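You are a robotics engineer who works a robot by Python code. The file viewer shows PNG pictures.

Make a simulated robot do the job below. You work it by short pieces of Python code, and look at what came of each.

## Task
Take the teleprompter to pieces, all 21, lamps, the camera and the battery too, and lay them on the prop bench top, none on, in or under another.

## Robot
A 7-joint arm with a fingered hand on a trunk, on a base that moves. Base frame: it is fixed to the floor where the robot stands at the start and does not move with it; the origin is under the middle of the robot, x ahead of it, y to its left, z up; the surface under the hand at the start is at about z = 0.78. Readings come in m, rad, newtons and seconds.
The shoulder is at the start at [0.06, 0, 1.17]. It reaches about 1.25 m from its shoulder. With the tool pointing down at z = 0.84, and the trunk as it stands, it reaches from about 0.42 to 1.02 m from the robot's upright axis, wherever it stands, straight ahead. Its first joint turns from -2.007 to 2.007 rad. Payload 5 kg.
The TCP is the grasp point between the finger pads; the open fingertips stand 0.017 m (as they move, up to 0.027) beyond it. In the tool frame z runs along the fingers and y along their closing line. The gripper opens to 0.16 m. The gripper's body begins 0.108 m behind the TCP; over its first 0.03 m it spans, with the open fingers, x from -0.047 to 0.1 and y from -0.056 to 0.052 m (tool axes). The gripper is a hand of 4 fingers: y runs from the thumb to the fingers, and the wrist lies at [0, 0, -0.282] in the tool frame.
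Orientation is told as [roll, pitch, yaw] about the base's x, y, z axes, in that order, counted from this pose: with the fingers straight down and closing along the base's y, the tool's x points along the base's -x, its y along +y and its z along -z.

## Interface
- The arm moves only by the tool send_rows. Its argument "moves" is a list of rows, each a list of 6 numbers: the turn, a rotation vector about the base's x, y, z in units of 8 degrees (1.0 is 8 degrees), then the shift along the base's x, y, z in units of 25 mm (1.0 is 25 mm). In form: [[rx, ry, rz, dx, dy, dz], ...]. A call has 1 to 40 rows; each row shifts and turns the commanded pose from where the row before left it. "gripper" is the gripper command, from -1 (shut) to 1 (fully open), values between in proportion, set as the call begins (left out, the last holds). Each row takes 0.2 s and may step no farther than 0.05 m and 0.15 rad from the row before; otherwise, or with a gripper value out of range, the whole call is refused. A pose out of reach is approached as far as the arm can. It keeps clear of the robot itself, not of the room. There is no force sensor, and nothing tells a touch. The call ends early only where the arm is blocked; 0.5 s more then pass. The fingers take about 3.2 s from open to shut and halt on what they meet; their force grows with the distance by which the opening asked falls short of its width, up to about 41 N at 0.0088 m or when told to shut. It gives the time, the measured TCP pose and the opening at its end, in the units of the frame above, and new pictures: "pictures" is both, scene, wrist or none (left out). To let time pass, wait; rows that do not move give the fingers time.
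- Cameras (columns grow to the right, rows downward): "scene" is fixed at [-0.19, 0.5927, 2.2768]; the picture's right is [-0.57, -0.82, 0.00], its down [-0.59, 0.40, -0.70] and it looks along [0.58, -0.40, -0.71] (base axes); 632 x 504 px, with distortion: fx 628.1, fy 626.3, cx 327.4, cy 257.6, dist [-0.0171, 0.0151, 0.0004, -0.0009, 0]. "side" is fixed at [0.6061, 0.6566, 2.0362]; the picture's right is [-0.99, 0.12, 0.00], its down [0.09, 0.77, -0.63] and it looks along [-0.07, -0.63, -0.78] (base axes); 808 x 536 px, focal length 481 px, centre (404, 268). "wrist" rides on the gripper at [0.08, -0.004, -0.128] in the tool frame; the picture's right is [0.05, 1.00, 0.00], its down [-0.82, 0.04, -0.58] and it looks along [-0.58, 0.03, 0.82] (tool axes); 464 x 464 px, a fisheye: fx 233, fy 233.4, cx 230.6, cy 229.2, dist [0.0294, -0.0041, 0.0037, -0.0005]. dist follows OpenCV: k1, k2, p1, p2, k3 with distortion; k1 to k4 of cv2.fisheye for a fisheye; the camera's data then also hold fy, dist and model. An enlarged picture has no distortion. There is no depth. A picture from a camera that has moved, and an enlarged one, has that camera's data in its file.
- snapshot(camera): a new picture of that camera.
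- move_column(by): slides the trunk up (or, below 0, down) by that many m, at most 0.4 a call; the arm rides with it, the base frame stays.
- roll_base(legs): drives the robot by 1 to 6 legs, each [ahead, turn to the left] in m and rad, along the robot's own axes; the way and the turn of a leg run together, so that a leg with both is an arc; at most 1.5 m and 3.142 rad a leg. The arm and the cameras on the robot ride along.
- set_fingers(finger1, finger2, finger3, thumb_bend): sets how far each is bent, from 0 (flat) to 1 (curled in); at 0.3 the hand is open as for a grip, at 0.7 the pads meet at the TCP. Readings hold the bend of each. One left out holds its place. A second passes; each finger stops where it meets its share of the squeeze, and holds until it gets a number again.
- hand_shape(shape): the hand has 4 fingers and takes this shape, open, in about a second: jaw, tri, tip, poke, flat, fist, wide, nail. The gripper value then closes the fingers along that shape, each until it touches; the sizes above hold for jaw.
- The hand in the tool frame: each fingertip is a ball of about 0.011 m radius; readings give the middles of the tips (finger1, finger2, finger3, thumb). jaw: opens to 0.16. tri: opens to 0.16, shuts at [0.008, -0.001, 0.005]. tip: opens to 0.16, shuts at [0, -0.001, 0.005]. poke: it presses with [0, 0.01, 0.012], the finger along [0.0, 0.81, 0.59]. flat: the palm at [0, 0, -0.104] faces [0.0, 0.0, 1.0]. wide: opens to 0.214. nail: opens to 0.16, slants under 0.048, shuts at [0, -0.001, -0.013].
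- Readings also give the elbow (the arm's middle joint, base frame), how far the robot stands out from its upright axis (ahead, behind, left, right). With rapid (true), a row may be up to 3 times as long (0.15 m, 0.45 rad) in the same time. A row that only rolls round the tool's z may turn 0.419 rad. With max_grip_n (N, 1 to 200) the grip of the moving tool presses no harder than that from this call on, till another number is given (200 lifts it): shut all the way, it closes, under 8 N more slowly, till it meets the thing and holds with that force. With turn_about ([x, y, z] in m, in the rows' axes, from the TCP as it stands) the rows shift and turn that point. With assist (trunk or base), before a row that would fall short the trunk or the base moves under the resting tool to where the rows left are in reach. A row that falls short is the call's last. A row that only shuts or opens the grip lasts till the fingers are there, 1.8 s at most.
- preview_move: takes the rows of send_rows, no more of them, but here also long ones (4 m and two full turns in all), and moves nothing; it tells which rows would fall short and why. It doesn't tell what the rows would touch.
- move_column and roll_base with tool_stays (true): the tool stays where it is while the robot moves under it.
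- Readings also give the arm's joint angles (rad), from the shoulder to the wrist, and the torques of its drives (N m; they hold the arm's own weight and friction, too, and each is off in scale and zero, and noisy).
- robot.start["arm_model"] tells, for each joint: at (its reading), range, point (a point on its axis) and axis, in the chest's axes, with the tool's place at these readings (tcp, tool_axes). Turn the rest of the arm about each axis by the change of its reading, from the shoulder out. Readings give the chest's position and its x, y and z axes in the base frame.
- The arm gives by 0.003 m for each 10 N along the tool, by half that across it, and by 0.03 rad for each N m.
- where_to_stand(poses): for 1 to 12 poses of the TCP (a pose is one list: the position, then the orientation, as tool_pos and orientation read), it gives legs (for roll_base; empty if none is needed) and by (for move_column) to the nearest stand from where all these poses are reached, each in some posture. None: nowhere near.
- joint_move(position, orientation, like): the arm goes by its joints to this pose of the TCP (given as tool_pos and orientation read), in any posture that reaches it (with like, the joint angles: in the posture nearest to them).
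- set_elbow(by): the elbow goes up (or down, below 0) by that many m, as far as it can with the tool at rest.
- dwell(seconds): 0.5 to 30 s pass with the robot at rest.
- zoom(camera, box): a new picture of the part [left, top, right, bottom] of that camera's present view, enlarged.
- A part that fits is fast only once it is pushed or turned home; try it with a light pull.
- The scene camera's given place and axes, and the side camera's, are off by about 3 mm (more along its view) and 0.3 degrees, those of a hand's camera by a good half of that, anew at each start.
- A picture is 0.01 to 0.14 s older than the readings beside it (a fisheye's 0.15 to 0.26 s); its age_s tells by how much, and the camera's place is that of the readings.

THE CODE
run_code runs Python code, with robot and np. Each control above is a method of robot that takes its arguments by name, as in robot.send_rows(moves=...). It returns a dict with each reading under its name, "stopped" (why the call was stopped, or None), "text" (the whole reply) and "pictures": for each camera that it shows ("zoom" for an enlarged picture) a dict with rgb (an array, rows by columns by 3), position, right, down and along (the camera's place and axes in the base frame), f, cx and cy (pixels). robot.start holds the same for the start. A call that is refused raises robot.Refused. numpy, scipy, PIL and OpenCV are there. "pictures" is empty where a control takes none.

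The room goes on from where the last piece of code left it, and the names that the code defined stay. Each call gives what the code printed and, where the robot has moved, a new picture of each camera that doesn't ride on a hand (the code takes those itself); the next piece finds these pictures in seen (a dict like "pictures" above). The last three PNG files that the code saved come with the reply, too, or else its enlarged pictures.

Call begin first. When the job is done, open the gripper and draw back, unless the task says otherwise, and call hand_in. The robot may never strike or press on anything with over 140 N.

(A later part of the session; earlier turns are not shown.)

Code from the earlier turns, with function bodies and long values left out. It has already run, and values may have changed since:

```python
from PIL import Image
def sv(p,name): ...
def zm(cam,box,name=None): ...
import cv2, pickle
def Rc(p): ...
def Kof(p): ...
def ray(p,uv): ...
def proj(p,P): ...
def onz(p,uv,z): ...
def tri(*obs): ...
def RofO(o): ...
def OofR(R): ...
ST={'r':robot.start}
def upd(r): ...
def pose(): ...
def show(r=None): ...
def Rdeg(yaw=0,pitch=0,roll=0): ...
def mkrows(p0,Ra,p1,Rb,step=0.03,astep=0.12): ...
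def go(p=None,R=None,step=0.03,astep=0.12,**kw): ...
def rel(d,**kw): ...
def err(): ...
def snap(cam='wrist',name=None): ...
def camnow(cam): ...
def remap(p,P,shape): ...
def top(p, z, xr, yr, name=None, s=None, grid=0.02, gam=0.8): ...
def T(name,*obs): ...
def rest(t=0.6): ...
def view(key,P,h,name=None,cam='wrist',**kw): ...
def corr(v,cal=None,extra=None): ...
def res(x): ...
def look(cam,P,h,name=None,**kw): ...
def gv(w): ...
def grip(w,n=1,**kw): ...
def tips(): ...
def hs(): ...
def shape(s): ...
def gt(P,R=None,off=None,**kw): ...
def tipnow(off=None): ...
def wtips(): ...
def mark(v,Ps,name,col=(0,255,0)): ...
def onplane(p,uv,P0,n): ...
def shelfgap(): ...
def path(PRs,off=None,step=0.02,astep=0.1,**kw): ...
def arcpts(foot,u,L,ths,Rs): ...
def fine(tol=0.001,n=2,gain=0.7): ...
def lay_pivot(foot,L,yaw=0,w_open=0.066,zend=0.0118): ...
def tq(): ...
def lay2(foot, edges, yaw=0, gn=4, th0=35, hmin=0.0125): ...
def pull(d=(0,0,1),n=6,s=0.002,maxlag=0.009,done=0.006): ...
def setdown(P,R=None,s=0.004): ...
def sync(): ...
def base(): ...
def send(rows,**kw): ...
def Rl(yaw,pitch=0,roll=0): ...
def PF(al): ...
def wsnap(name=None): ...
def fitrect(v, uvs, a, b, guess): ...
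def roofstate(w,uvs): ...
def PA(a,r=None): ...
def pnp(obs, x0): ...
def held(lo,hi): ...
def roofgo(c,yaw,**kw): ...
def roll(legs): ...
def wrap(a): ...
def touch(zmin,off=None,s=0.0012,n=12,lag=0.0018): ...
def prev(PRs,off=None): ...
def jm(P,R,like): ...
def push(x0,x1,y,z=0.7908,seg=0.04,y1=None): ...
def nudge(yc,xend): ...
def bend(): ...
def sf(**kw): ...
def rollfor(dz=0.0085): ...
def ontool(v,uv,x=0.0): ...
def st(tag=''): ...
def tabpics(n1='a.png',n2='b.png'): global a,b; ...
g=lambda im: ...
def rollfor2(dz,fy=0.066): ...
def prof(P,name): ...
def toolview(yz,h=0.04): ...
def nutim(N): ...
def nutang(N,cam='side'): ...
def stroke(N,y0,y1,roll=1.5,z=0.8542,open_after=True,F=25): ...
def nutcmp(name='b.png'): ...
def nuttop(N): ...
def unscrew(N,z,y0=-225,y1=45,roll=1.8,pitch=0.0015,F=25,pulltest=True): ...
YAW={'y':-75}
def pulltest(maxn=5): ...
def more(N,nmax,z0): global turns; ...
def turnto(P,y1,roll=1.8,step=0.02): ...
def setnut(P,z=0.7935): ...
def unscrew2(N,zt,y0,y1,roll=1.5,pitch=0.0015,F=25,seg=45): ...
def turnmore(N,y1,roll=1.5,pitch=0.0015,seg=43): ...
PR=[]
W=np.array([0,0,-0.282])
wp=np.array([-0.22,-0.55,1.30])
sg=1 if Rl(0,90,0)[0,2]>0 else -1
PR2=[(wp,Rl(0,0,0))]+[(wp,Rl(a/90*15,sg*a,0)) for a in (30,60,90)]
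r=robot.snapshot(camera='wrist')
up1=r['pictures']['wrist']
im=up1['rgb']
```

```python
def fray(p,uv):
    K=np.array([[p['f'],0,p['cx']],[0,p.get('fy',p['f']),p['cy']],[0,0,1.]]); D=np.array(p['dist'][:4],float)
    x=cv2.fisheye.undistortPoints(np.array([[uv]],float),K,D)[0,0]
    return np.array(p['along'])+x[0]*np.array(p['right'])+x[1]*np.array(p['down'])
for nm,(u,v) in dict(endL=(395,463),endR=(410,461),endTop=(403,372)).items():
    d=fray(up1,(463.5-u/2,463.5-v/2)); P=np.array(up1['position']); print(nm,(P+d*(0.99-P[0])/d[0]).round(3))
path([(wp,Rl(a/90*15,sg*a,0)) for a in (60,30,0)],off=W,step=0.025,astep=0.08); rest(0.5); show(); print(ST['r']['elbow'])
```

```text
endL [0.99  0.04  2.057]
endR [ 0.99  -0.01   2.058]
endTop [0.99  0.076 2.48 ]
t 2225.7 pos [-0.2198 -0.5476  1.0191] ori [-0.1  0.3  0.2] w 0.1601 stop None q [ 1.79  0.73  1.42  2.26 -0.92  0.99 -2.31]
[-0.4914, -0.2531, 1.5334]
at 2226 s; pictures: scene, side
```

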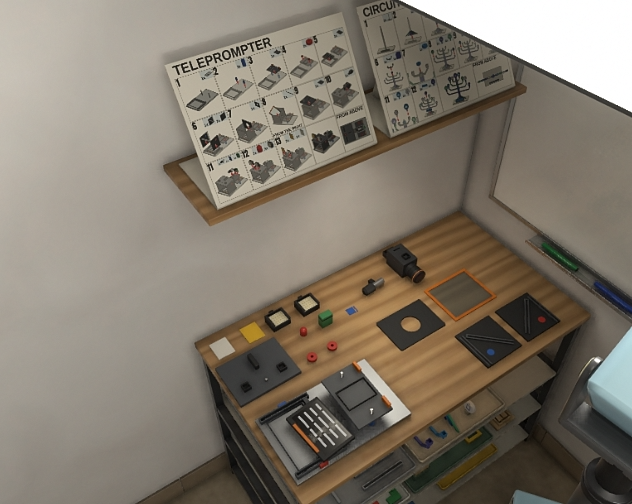

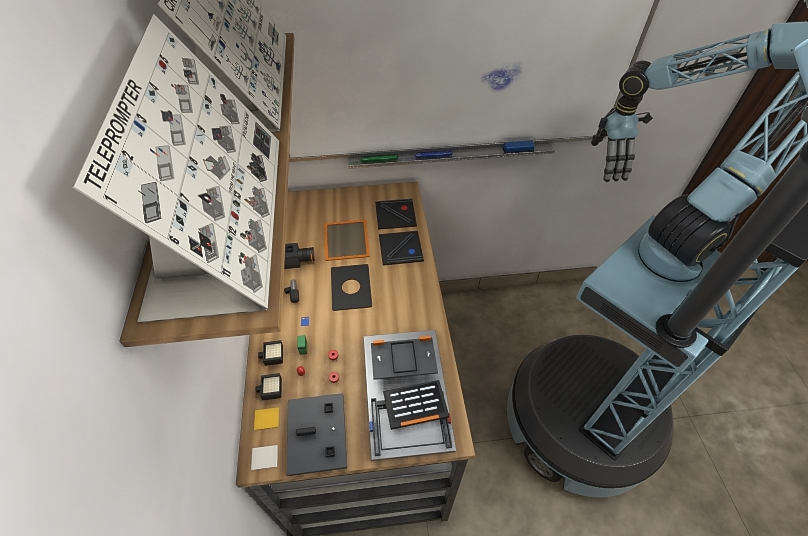

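```python
b=base()
PR=[([b[0]+0.55*np.cos(a),b[1]+0.55*np.sin(a),1.08],Rl(0,0,0)) for a in np.linspace(-1.4,-0.6,4)]
path(PR,step=0.025); rest(0.5); print(ST['r']['elbow'])
r=upd(robot.move_column(by=-0.1)); sync(); print(r['stopped'],r['chest position'])
roll([[-0.012,0]]); roll([[0,0.97]]); rest(0.5); show(); print(base(),ST['r']['chest axes'],ST['r']['elbow'])
```

```text
[-0.1798, -0.3326, 1.5958]
None [-0.232, -0.0298, 1.0922]
None [-0.2374 -0.0226 -0.935 ]
None [-0.238  -0.0194  0.03  ]
t 2237.3 pos [0.2711 0.1803 1.0135] ori [-0.1  0.2 55.9] w 0.1601 stop None q [ 0.74  0.51  1.38  2.15 -0.62  0.98 -1.52]
[-0.238  -0.0194  0.03  ] [[0.9994, 0.0338, -0.0001], [-0.0338, 0.9994, -0.0001], [0.0001, 0.0001, 1.0]] [0.0416, -0.1498, 1.525]
at 2237 s; pictures: scene, side
```

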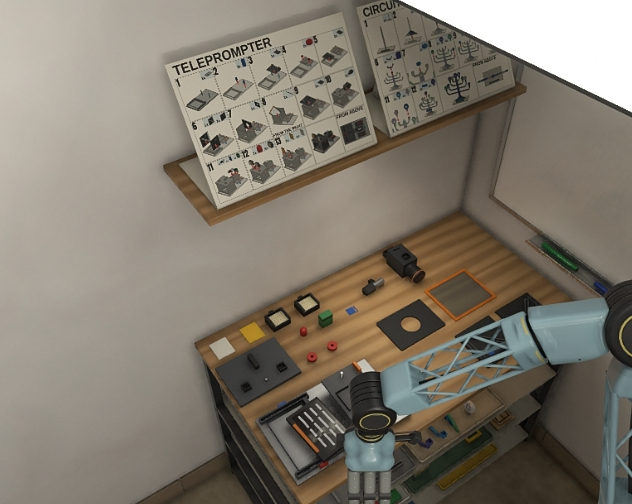

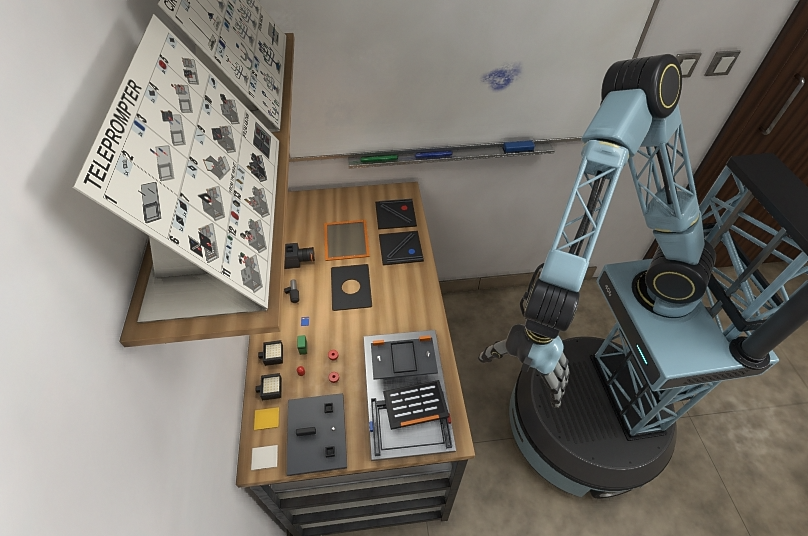

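```python
go([0.36,0.0,1.02],Rl(0,0,0),step=0.025); YAW['y']=0
r=upd(robot.set_elbow(by=0.1)); sync(); print(r['stopped'],r['elbow'])
roll([[0.24,0]]); rest(0.5); print(base()); show()
go([0.56,0.02,0.97],Rl(0,0,0)); rest(0.5)
prev([([0.66,-0.3,0.90],Rl(-45,0,0)),([0.825,-0.60,0.90],Rl(-90,0,0)),([0.825,-0.60,0.79],Rl(-90,0,0))])
print(ST['r']['elbow'],ST['r']['chest position']); show()
```

```text
None [-0.0159, -0.0848, 1.5632]
None [ 0.0035 -0.0132  0.037 ]
[ 0.0033 -0.0132  0.037 ]
t 2243.6 pos [0.6042 0.0098 1.0198] ori [-0.1 -0.1  0. ] w 0.1601 stop None q [ 0.57  0.29  0.66  2.03 -0.23  0.89 -1.32]
5 would fall short: row 4, 5 (row 4: the arm is stretched; short by 0.007 m and 0.017 rad; another posture of the arm reaches the last pose; with assist the robot looks for a place from which the rows are in reach)
fingertips at the last pose, as now bent (base frame): [[0.917, -0.57, 0.788], [0.917, -0.6, 0.789], [0.917, -0.63, 0.788], [0.733, -0.6, 0.791]]
[0.2271, -0.0741, 1.563] [0.0023, -0.0115, 1.0917]
t 2245.7 pos [0.5589 0.0185 0.9688] ori [-0.1 -0.1  0. ] w 0.1601 stop None q [ 0.55  0.29  0.65  2.18 -0.26  0.74 -1.27]
at 2246 s; pictures: scene, side
```

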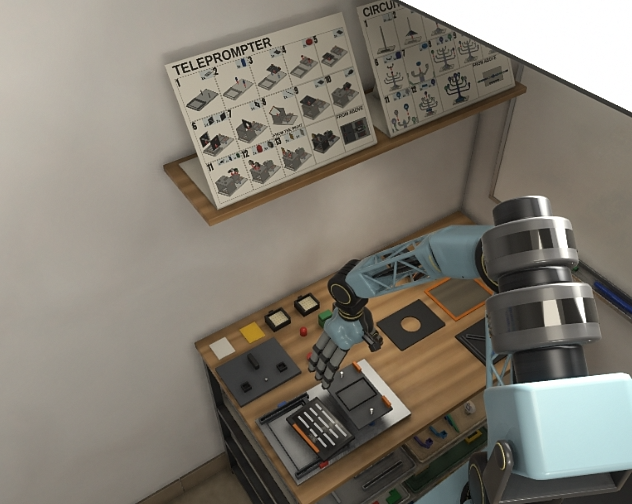

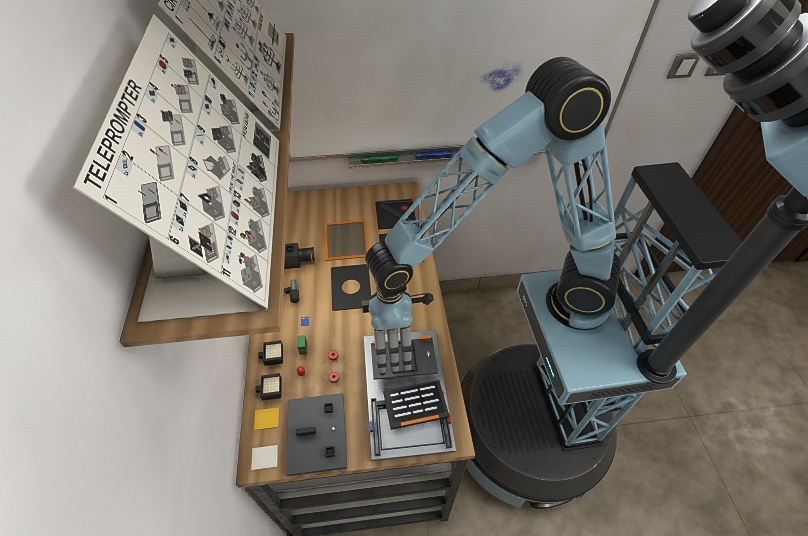

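```python
roll([[0.027,0]]); rest(0.5); print(base())
go([0.545,0.015,0.93],Rl(0,0,0)); fine()
prev([([0.66,-0.3,0.88],Rl(-45,0,0)),([0.825,-0.60,0.86],Rl(-90,0,0)),([0.825,-0.60,0.785],Rl(-90,0,0))])
w=look('wrist',[0.526,0.015,0.8395],0.13); 
top(w,0.8395,(0.42,0.64),(-0.07,0.11),'a.png',grid=0.01)
s=look('side',[0.526,0.06,0.83],0.16); top(s,0.8395,(0.42,0.64),(-0.07,0.11),'b.png',grid=0.01); top(s,0.819,(0.40,0.64),(0.05,0.28),'c.png',grid=0.01);
```

```text
None [ 0.0289 -0.0105  0.032 ]
[ 0.0289 -0.0105  0.032 ]
5 every row is in reach
fingertips at the last pose, as now bent (base frame): [[0.918, -0.569, 0.783], [0.918, -0.599, 0.784], [0.918, -0.629, 0.783], [0.734, -0.6, 0.786]]
at 2251 s; pictures: scene, side, a.png, b.png, c.png
```

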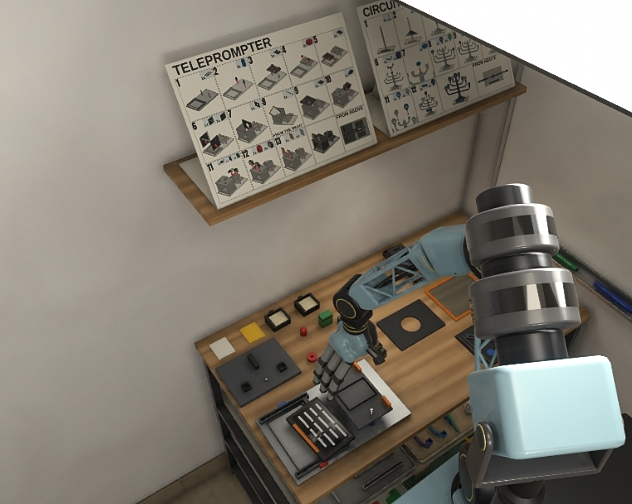

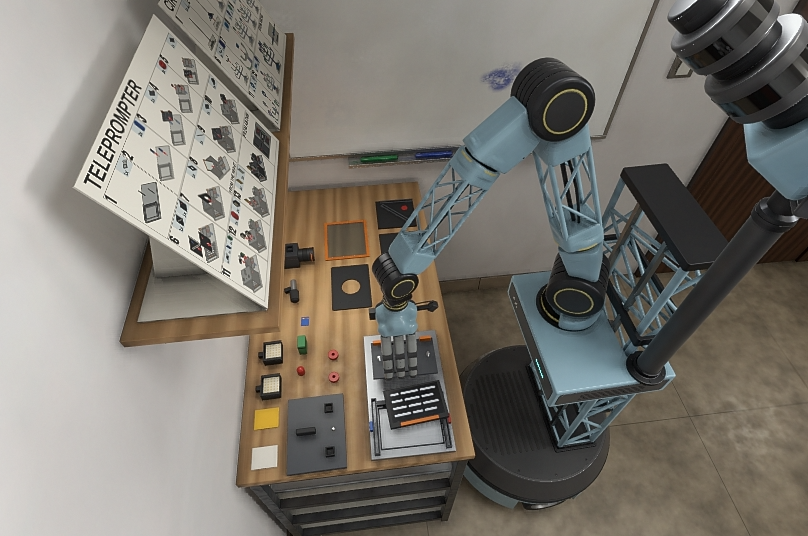

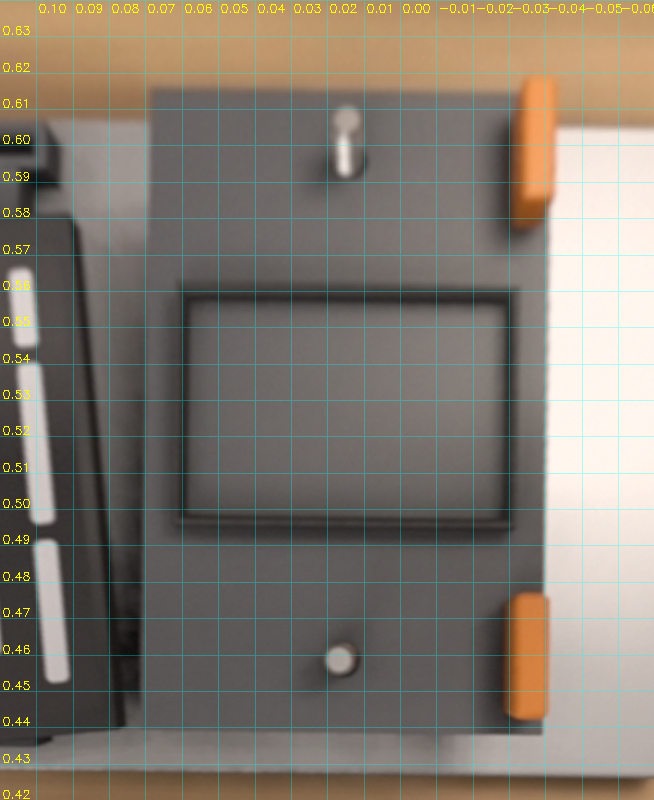

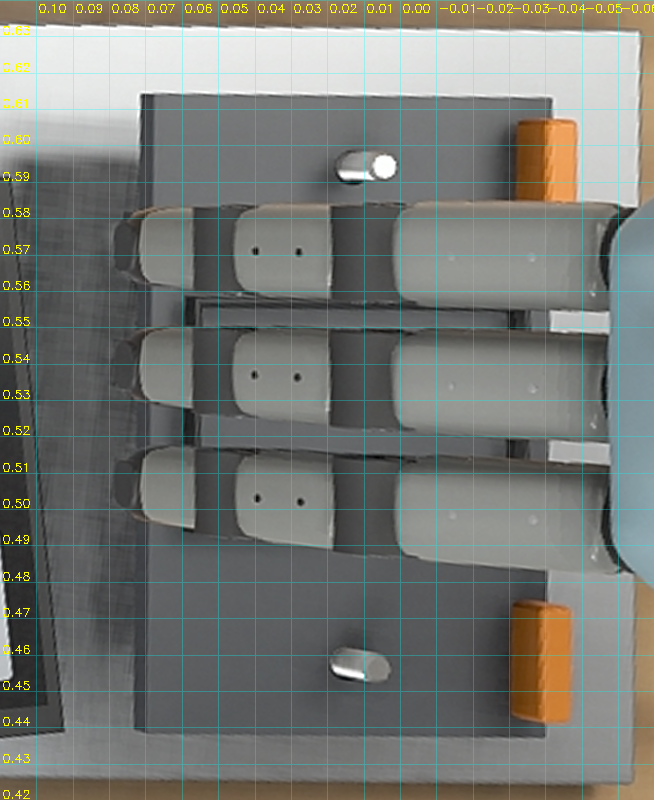

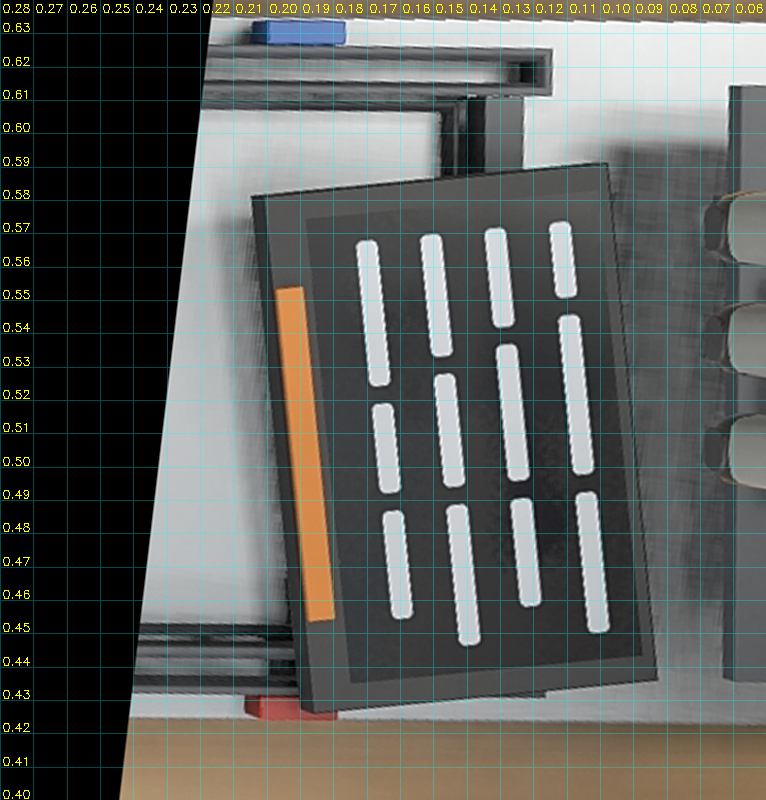

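```python
grip(0.109,n=3,max_grip_n=30); rest(0.8); t=tips(); print(t)
fm=t[:3].mean(0); JO=(fm+t[3])/2; JO[0]=0; JO[1]=((fm[1]-0.010)+(t[3][1]+0.012))/2
rr=np.degrees(np.arctan2(fm[2]-t[3][2],fm[1]-t[3][1])); print(JO,rr)
RS=Rl(-0.8,0,rr); print((RS@t.T).T)
grip(0.122,n=2); rest(0.6); print(tips())
SC=np.array([0.526,0.0152,0.8362])
gt(SC+[0,0,0.025],RS,off=JO,step=0.015); fine(); print(wtips())
look('wrist',SC,0.1,'a.png');
```

```text
[[ 0.029   0.0637  0.0057]
 [-0.0003  0.0647  0.0063]
 [-0.0307  0.0644  0.0056]
 [ 0.0002 -0.0672  0.004 ]]
[ 0.     -0.0005  0.0049] 0.8134756738128883
[[-0.0281  0.0642 -0.0048]
 [ 0.0012  0.0648 -0.0054]
 [ 0.0316  0.064  -0.0047]
 [-0.0011 -0.0671 -0.005 ]]
[[ 0.0303  0.0703  0.0056]
 [ 0.      0.0705  0.0068]
 [-0.0299  0.0718  0.0059]
 [-0.0008 -0.0724  0.0041]]
[[ 0.4969  0.088   0.8632]
 [ 0.5272  0.0878  0.8619]
 [ 0.5572  0.0886  0.8627]
 [ 0.5259 -0.0552  0.8632]]
at 2260 s; pictures: scene, side, a.png
```

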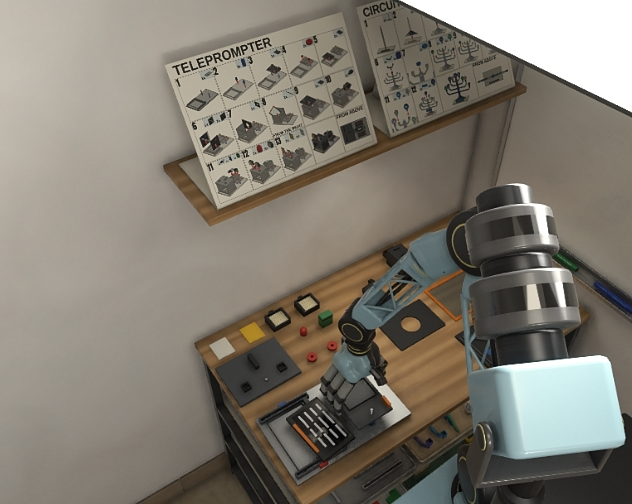

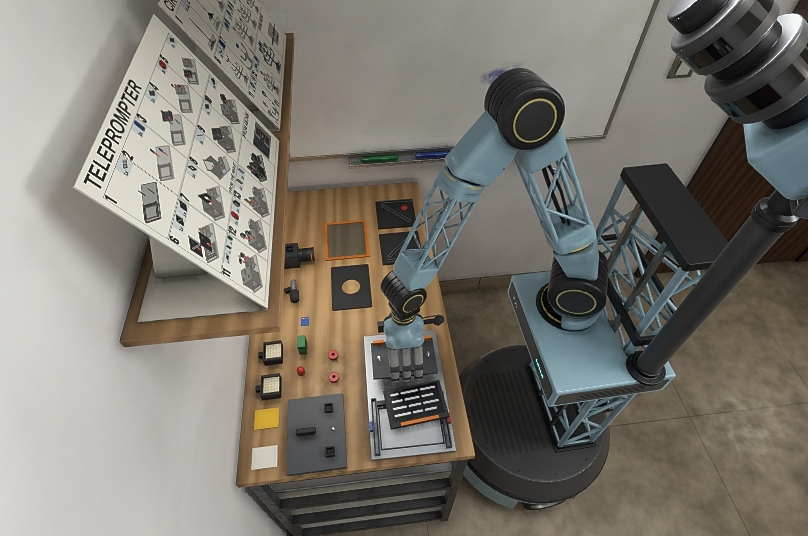

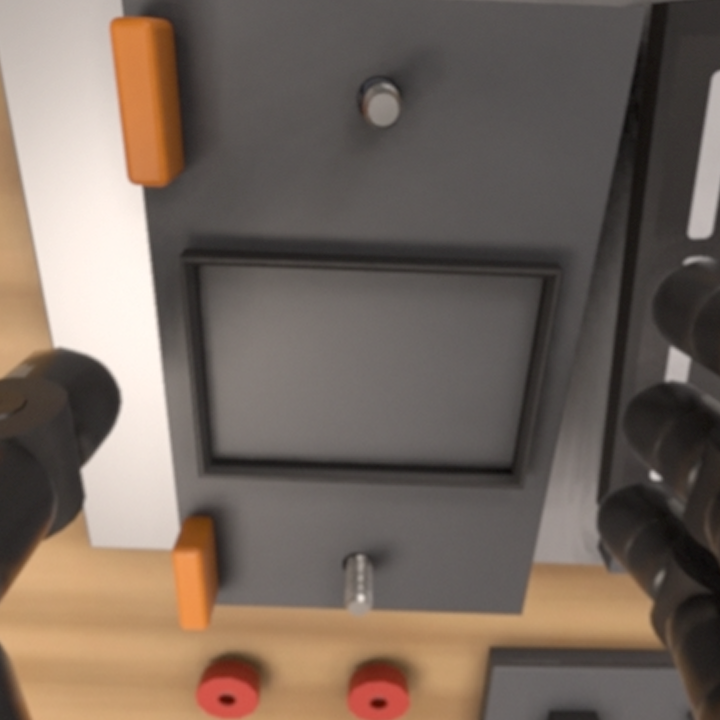

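```python
gt(SC+[0,0,0.003],off=JO,step=0.005); rest(0.5)
for i in range(4):
    dz=SC[2]-wtips()[:,2].mean()
    if abs(dz)<0.0006: break
    rel([0,0,dz*0.8]); rest(0.5)
print(wtips(),err(),tq())
grip(0.112,n=2,max_grip_n=12); rest(0.5); grip(0.10,n=2); rest(0.8); print(wtips(),ST['r']['gripper_width'])
grip(0.095,n=2,max_grip_n=28); rest(0.8); print(wtips(),ST['r']['gripper_width'],err(),tq())
pull(n=6,s=0.0015,maxlag=0.005,done=0.005)
print(wtips())
look('wrist',SC,0.11,'a.png'); look('side',SC,0.11,'b.png');
```

```text
[[ 0.4971  0.0872  0.8368]
 [ 0.5274  0.087   0.8355]
 [ 0.5574  0.0878  0.8363]
 [ 0.5261 -0.056   0.8368]] (array([0.0004, 0.0008, 0.0015]), array([-0.24,  0.23, -0.06])) [  1.   -26.87   2.47  -8.42  -0.06  -0.34   0.  ]
[[ 0.4962  0.0801  0.8378]
 [ 0.5264  0.0802  0.8365]
 [ 0.5564  0.0802  0.8369]
 [ 0.5244 -0.0492  0.8367]] 0.1042
[[ 0.4968  0.079   0.8365]
 [ 0.5263  0.0789  0.8368]
 [ 0.5561  0.0781  0.8369]
 [ 0.5245 -0.0474  0.8375]] 0.1016 (array([-0.0004,  0.0014,  0.0019]), array([-0.24,  0.23, -0.06])) [  1.15 -26.56   2.79  -8.49  -0.09  -0.44   0.04]
moved 0.0003 lag 0.0012 w 0.1013 [-27.6  -9.5]
moved 0.0013 lag 0.0017 w 0.1012 [-26.69  -8.  ]
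moved 0.0043 lag 0.0002 w 0.1012 [-26.61  -7.81]
moved 0.0040 lag 0.0020 w 0.1009 [-27.13  -8.39]
moved 0.0057 lag 0.0018 w 0.1012 [-27.04  -8.73]
[[ 0.4965  0.0789  0.8425]
 [ 0.5263  0.079   0.8426]
 [ 0.5561  0.0781  0.8427]
 [ 0.524  -0.0473  0.8431]]
at 2273 s; pictures: scene, side, a.png, b.png
```

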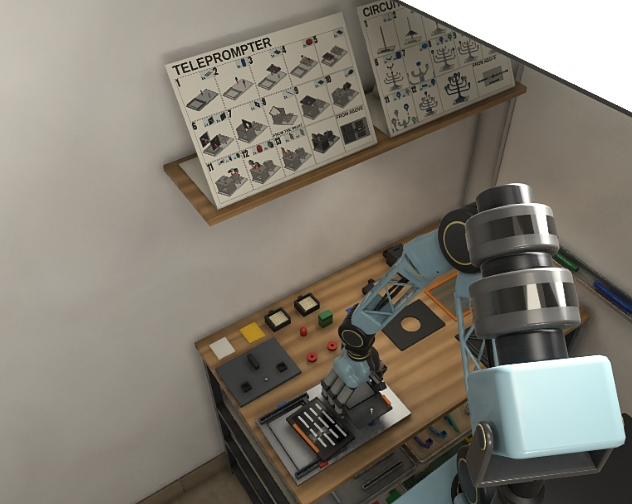

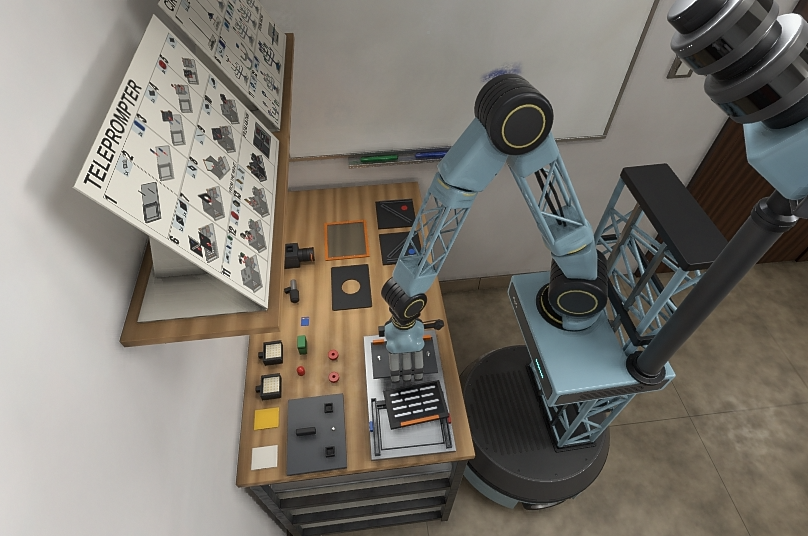

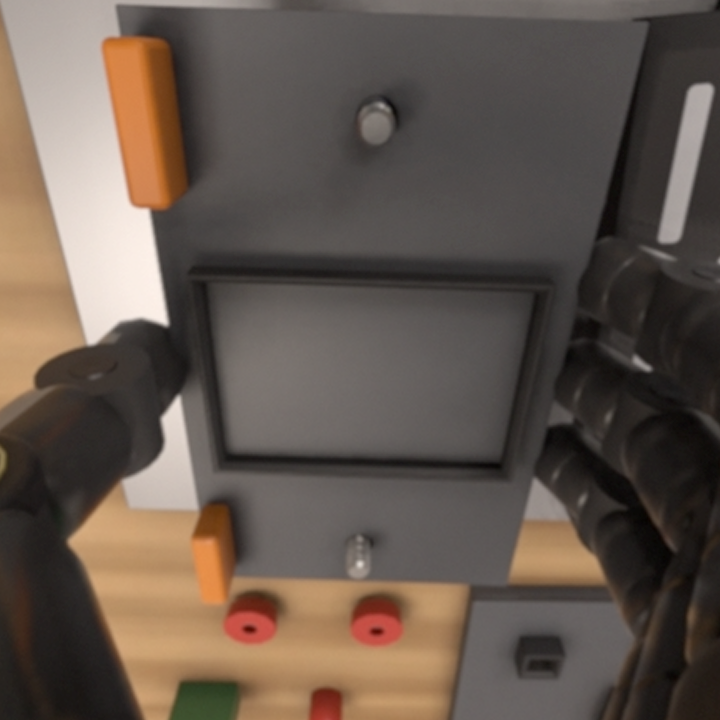

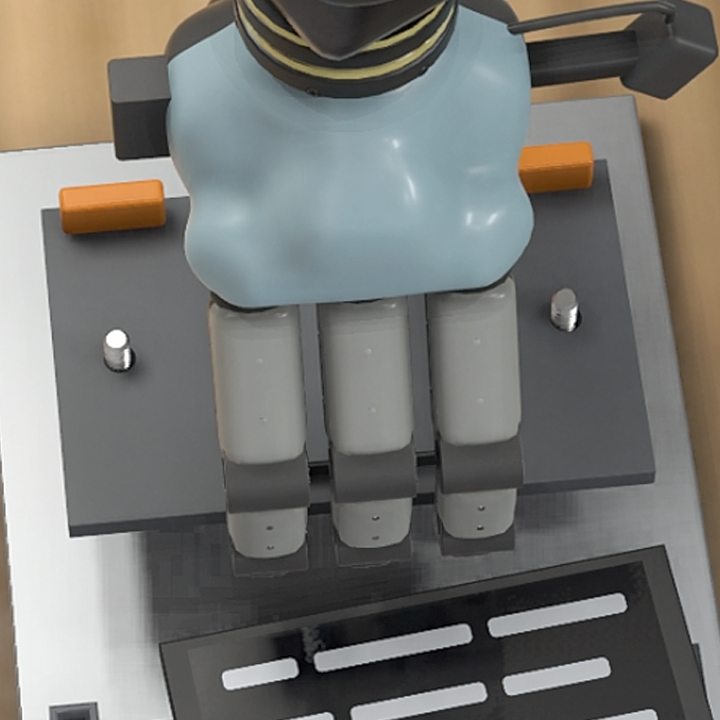

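```python
for i in range(6):
    rel([0,0,0.005],step=0.002); rest(0.5); print(wtips()[:,2].round(4),ST['r']['gripper_width'],err()[0],tq()[[1,3]])
    if err()[0][2]<-0.005 or not 0.098<ST['r']['gripper_width']<0.105: break
P=tipnow(JO)
look('wrist',P,0.11,'a.png'); look('side',P,0.11,'b.png');
```

```text
[0.8472 0.8471 0.8472 0.8475] 0.1012 [-0.0003  0.0012 -0.0004] [-26.2  -8.3]
[0.8533 0.8532 0.8533 0.8539] 0.1012 [-0.0001  0.0015  0.0008] [-26.68  -9.94]
[0.8585 0.8584 0.8586 0.8591] 0.1013 [0.0007 0.0013 0.001 ] [-25.63 -10.1 ]
[0.8642 0.8641 0.8643 0.8648] 0.1013 [0.0003 0.0004 0.0017] [-25.34 -10.02]
[0.8683 0.8682 0.8684 0.8689] 0.1013 [-0.0016 -0.0009  0.0008] [-25.26 -10.12]
[0.8747 0.8746 0.8748 0.8753] 0.1013 [0.0001 0.     0.0022] [-25.12 -10.33]
at 2281 s; pictures: scene, side, a.png, b.png
```

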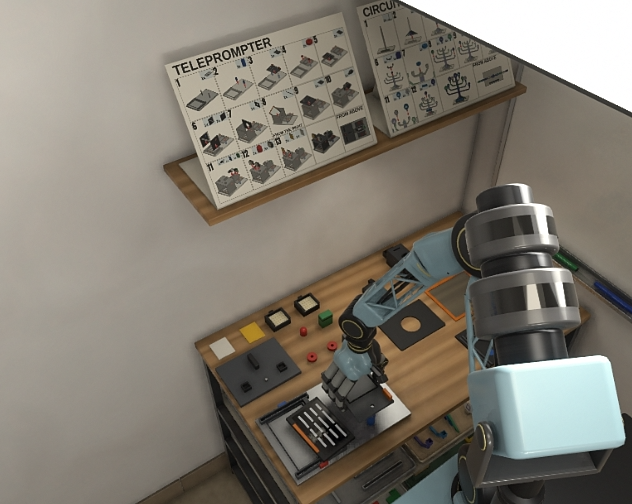

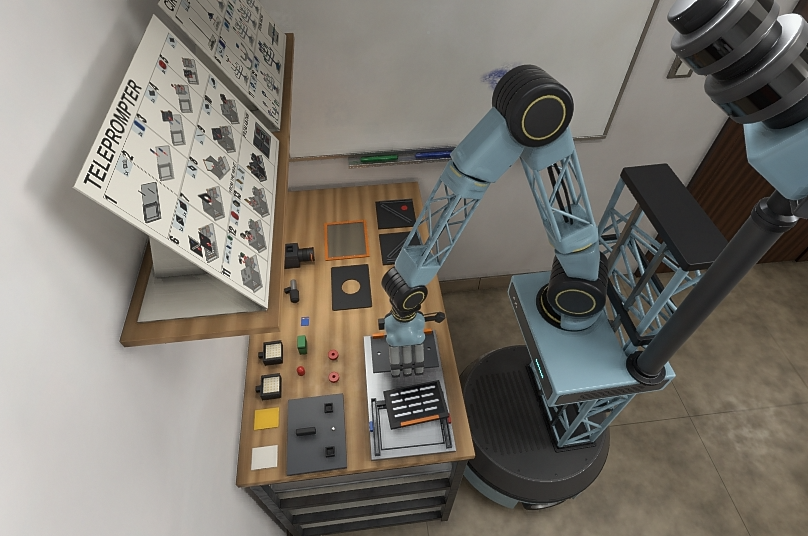

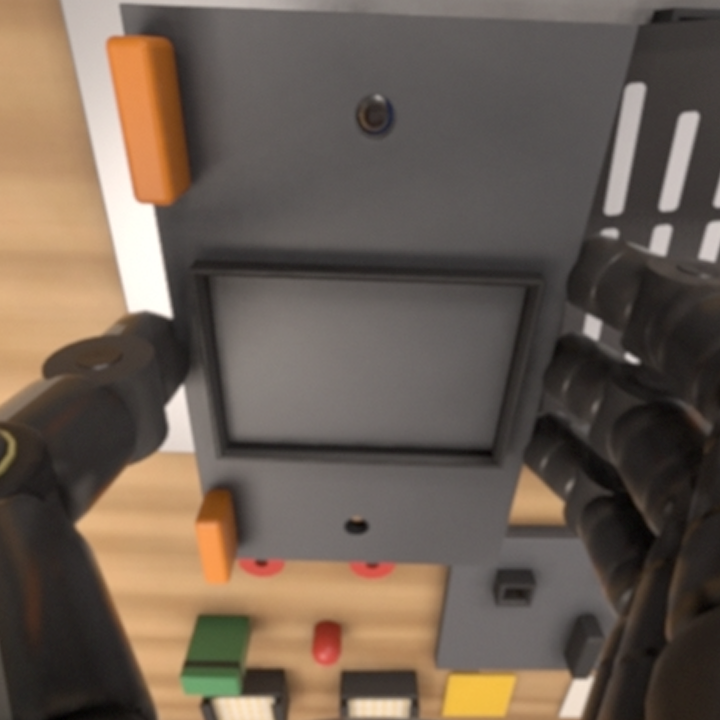

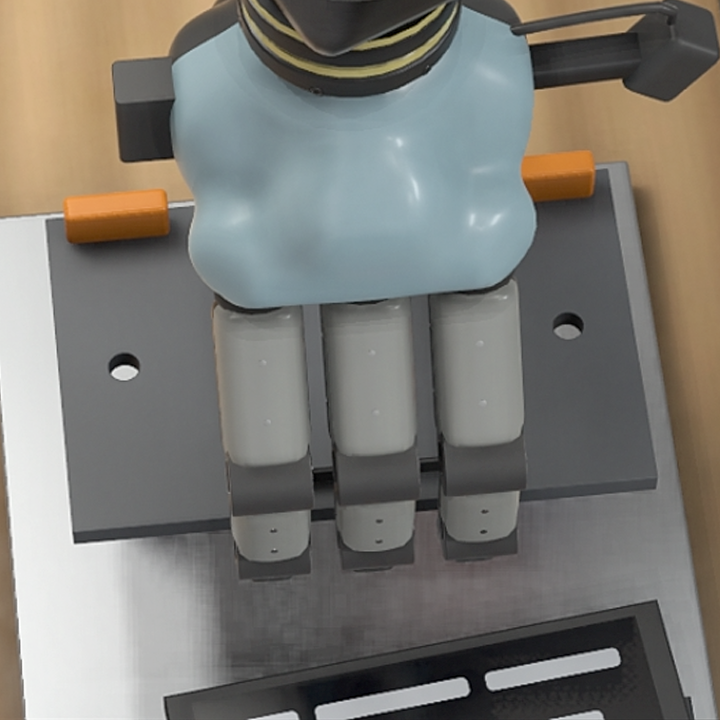

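```python
P=tipnow(JO); print(P)
w1=look('wrist',P,0.11); s1=look('side',P,0.11)
rest(2.0)
w2=look('wrist',P,0.11); s2=look('side',P,0.11)
a=top(w1,P[2],(0.42,0.64),(-0.07,0.11),grid=0.01); b=top(w2,P[2],(0.42,0.64),(-0.07,0.11),grid=0.01)
Image.fromarray(np.hstack([a,b])).save('a.png')
top(s2,P[2],(0.42,0.64),(-0.07,0.11),'b.png',grid=0.01); print(wtips(),ST['r']['gripper_width'])
```

```text
[0.5261 0.0152 0.8749]
[[ 0.4968  0.0783  0.8747]
 [ 0.5269  0.0774  0.8746]
 [ 0.5567  0.0766  0.8748]
 [ 0.5249 -0.0488  0.8753]] 0.1013
at 2283 s; pictures: scene, side, a.png, b.png
```

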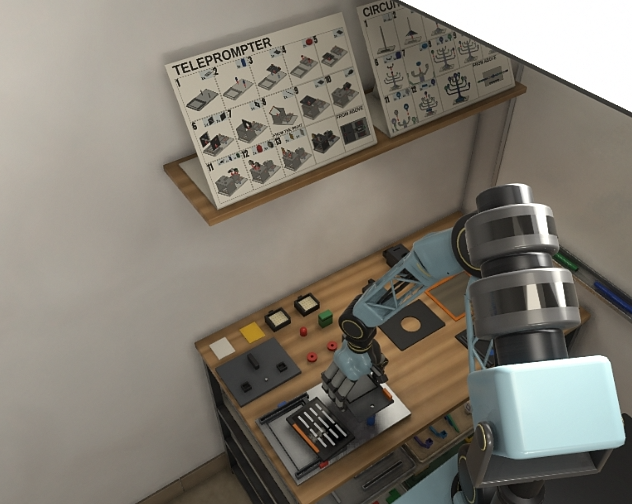

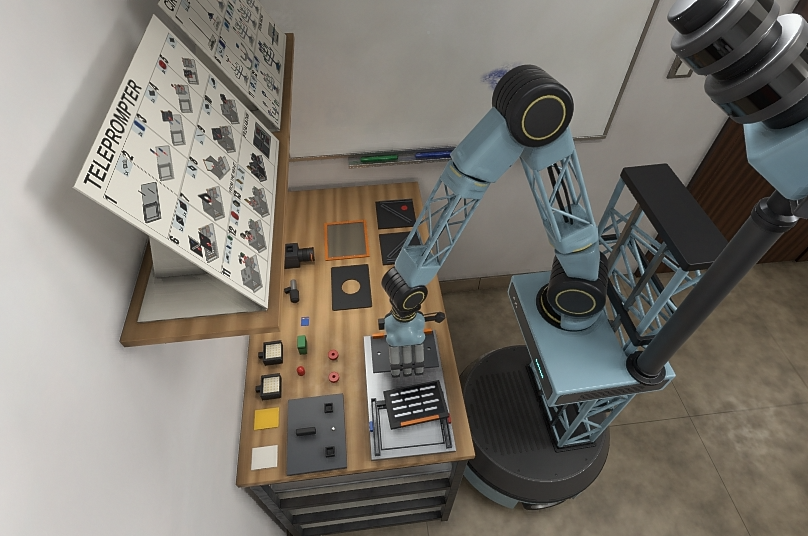

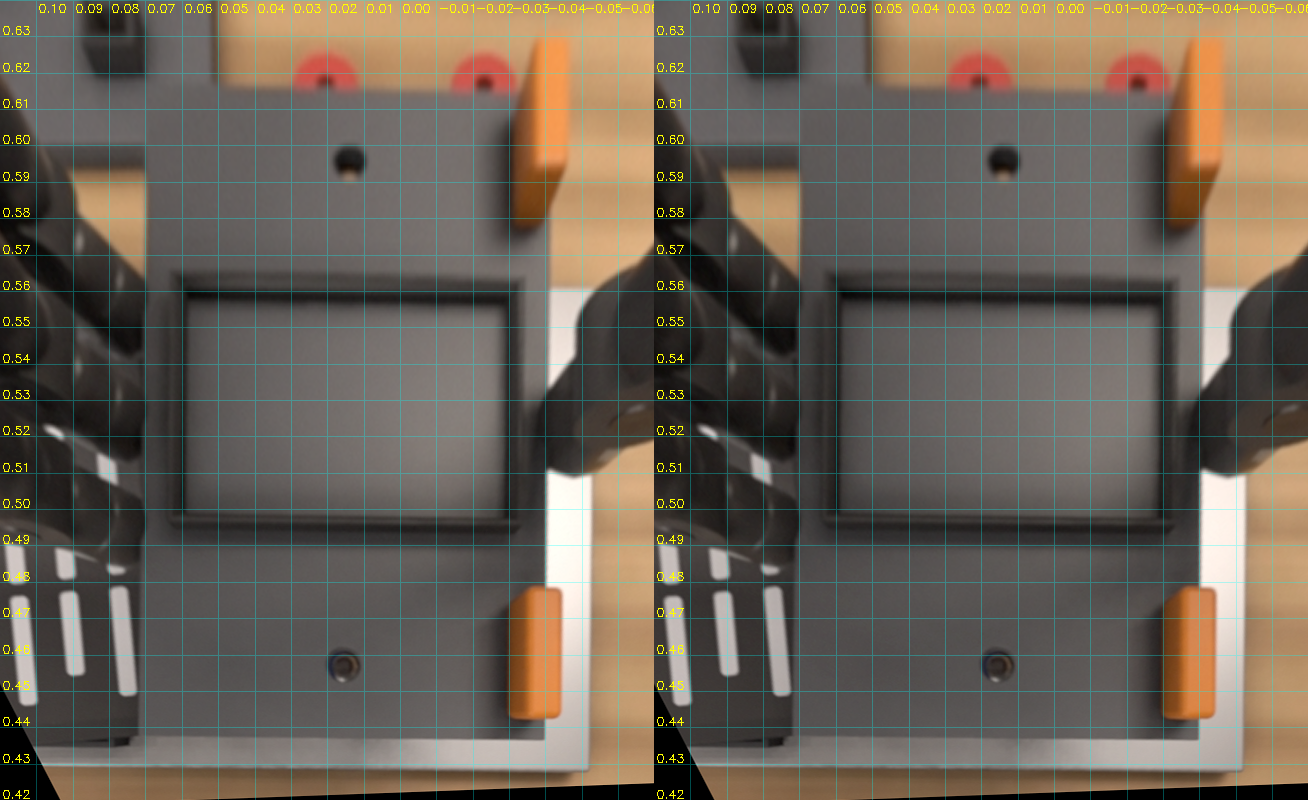

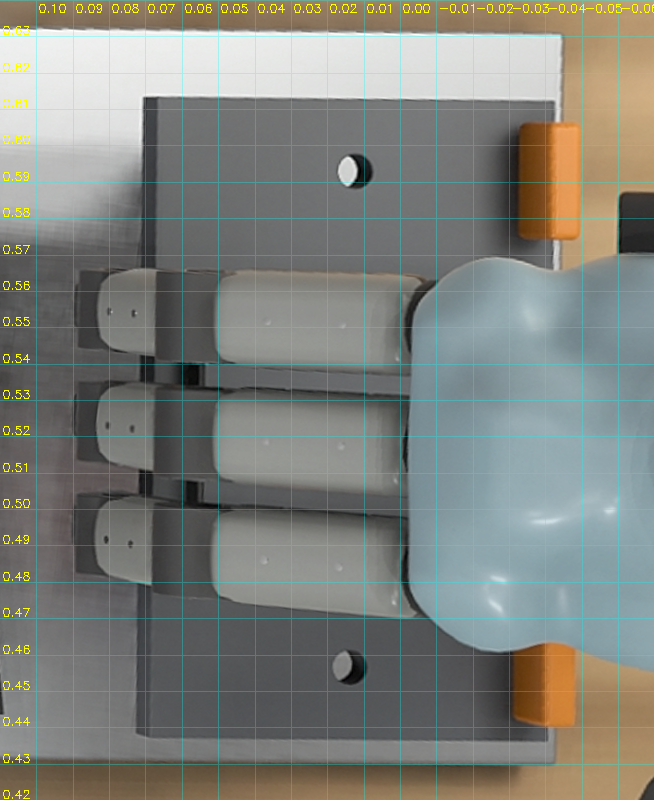

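```python
def plate_top(name,z=None,h=0.11):
    P=tipnow(JO); w=look('wrist',P,h); z=P[2] if z is None else z
    return top(w,z,(P[0]-0.11,P[0]+0.11),(P[1]-0.09,P[1]+0.09),name,grid=0.01)
for y in (-0.03,-0.10,-0.17):
    gt([0.51,y,0.874],off=JO,step=0.008); held(0.098,0.105)
gt([0.50,-0.235,0.83],off=JO,step=0.008); rest(0.5); print(tipnow(JO),wtips(),ST['r']['gripper_width'])
plate_top('a.png'); look('wrist',tipnow(JO),0.11,'b.png');
```

```text
[ 0.4995 -0.2349  0.8324] [[ 0.4702 -0.1718  0.8322]
 [ 0.4999 -0.1725  0.8309]
 [ 0.5308 -0.173   0.8309]
 [ 0.4983 -0.2989  0.8328]] 0.102
at 2293 s; pictures: scene, side, a.png, b.png
```

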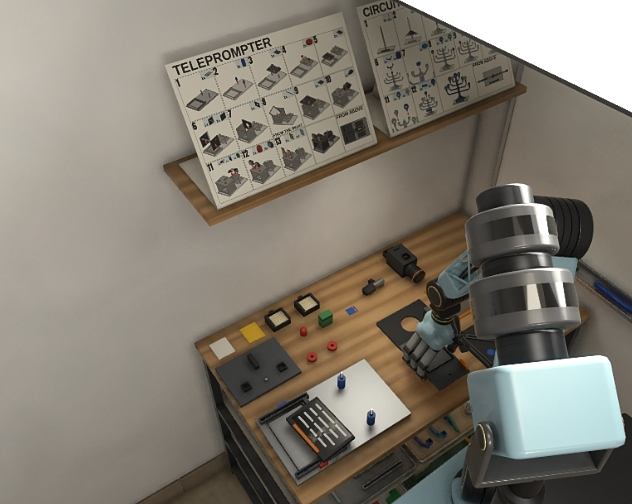

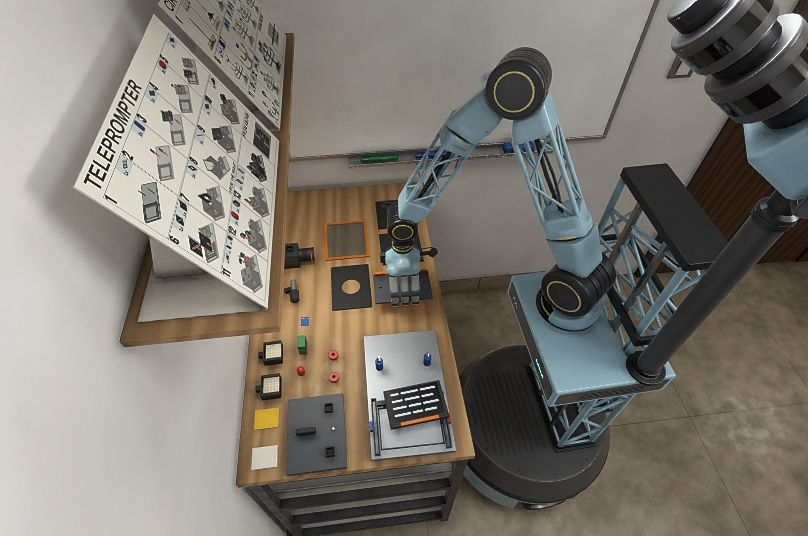

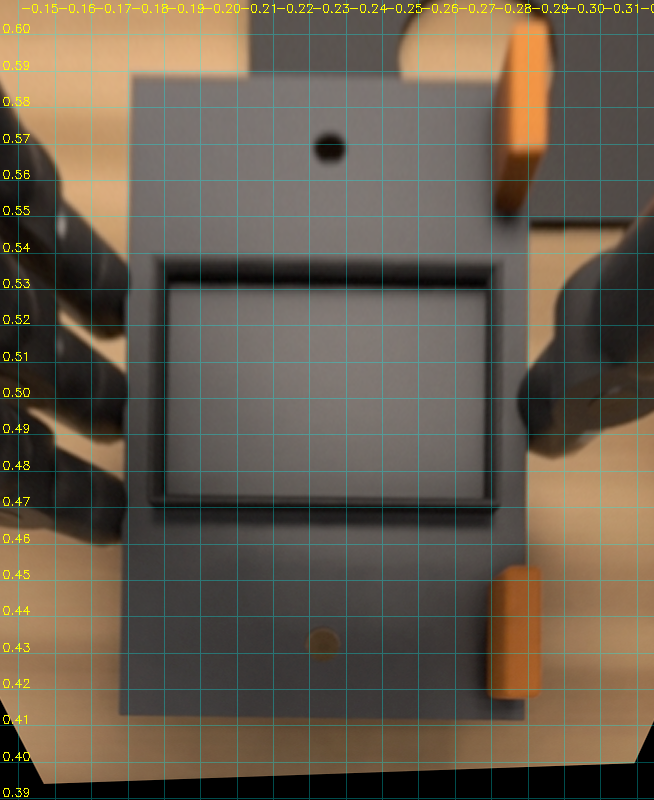

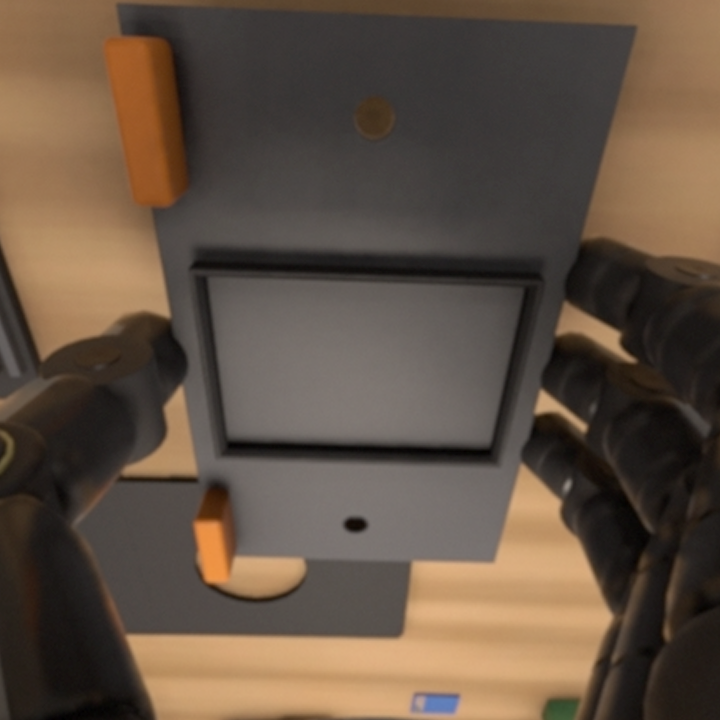

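```python
for P,y in (([0.55,-0.28,0.835],-30),([0.60,-0.33,0.835],-60),([0.64,-0.40,0.835],-90),([0.68,-0.52,0.835],-90),([0.72,-0.60,0.83],-90)):
    path([(P,Rl(y,0,rr))],off=JO,step=0.009,astep=0.05); held(0.098,0.105)
rest(0.5); show(); print(ST['r']['elbow'])
look('wrist',tipnow(JO),0.11,'b.png');
s=look('side',[0.78,-0.58,0.8],0.2,'a.png')
```

```text
t 2307.0 pos [ 0.7197 -0.5999  0.8365] ori [  1.    0.  -89.8] w 0.1014 stop None q [ 0.82  1.01  0.06  1.11 -0.05  1.01 -0.74]
[0.4059, -0.3237, 1.3225]
at 2307 s; pictures: scene, side, b.png, a.png
```

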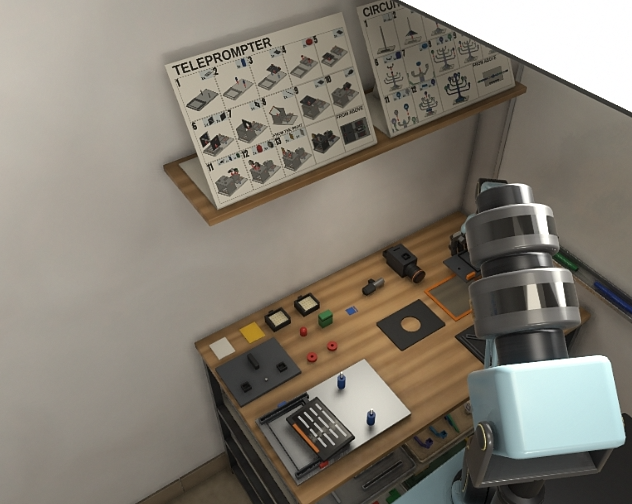

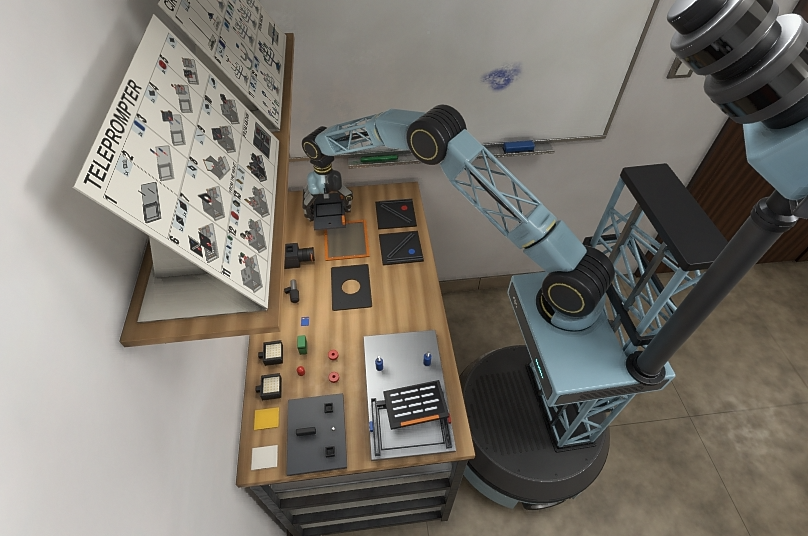

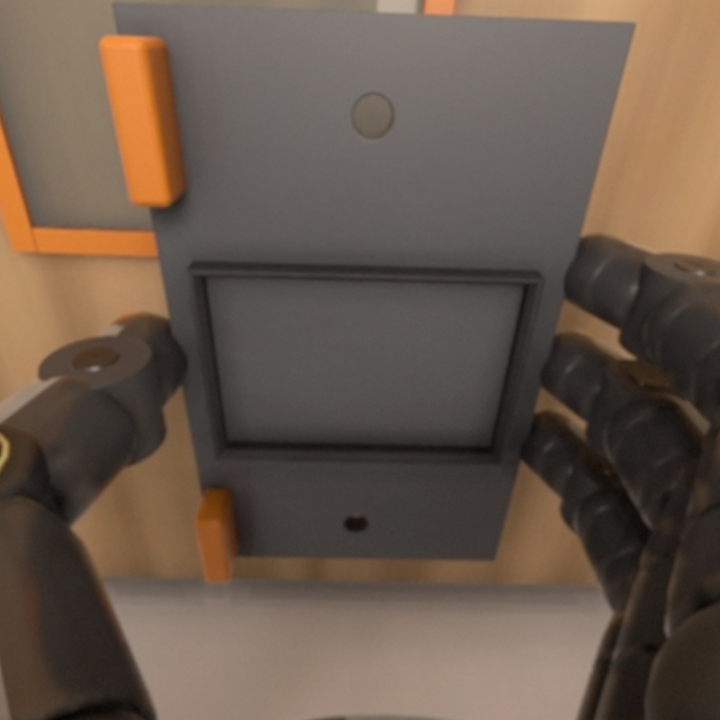

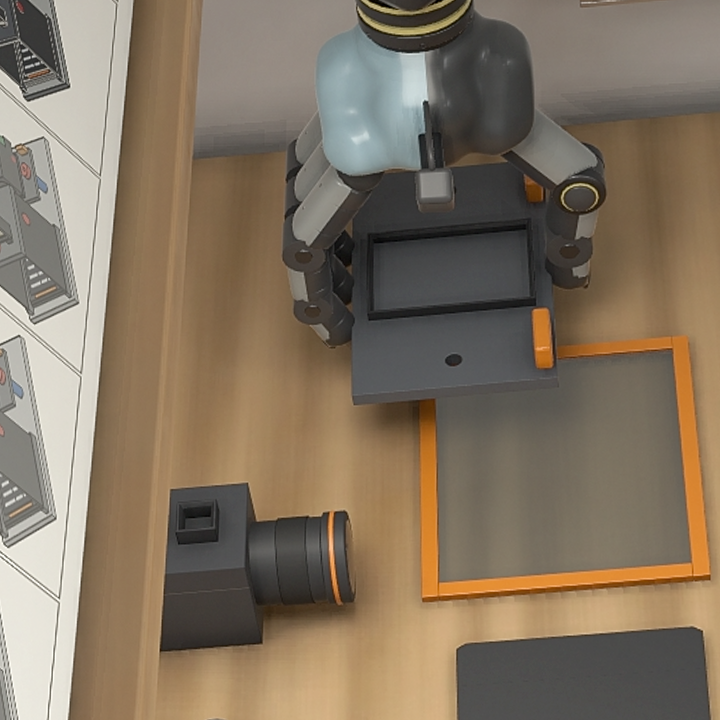

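```python
gt([0.82,-0.608,0.825],off=JO,step=0.008); held(0.098,0.105); fine(); show()
gt([0.82,-0.608,0.7975],off=JO,step=0.004); rest(0.5); print(wtips(),err(),tq())
touch(0.7925,off=JO,s=0.001,n=8,lag=0.002); print(wtips())
look('side',[0.78,-0.58,0.8],0.13,'a.png'); look('wrist',tipnow(JO),0.13,'b.png');
```

```text
t 2313.1 pos [ 0.8207 -0.6061  0.8297] ori [  0.8   0.1 -89.8] w 0.1014 stop None q [ 0.74  1.25  0.06  0.62 -0.05  1.26 -0.68]
[[ 0.8817 -0.5754  0.7953]
 [ 0.8835 -0.6061  0.7965]
 [ 0.8828 -0.6358  0.7953]
 [ 0.7562 -0.6058  0.7967]] (array([ 0.0002,  0.0023, -0.0009]), array([0.06, 0.01, 0.16])) [  0.63 -59.53   0.27 -17.71  -0.02  -0.42   0.03]
[(0.7966, 0.001, -0.6), (0.7944, -0.0002, 0.3), (0.7953, 0.0017, -0.7), (0.7936, 0.001, -0.9), (0.7931, 0.0015, 0.3), (0.7922, 0.0016, 4.2)]
[[ 0.8814 -0.5758  0.7925]
 [ 0.8831 -0.607   0.7924]
 [ 0.8825 -0.6367  0.7913]
 [ 0.7558 -0.6069  0.792 ]]
at 2322 s; pictures: scene, side, a.png, b.png
```

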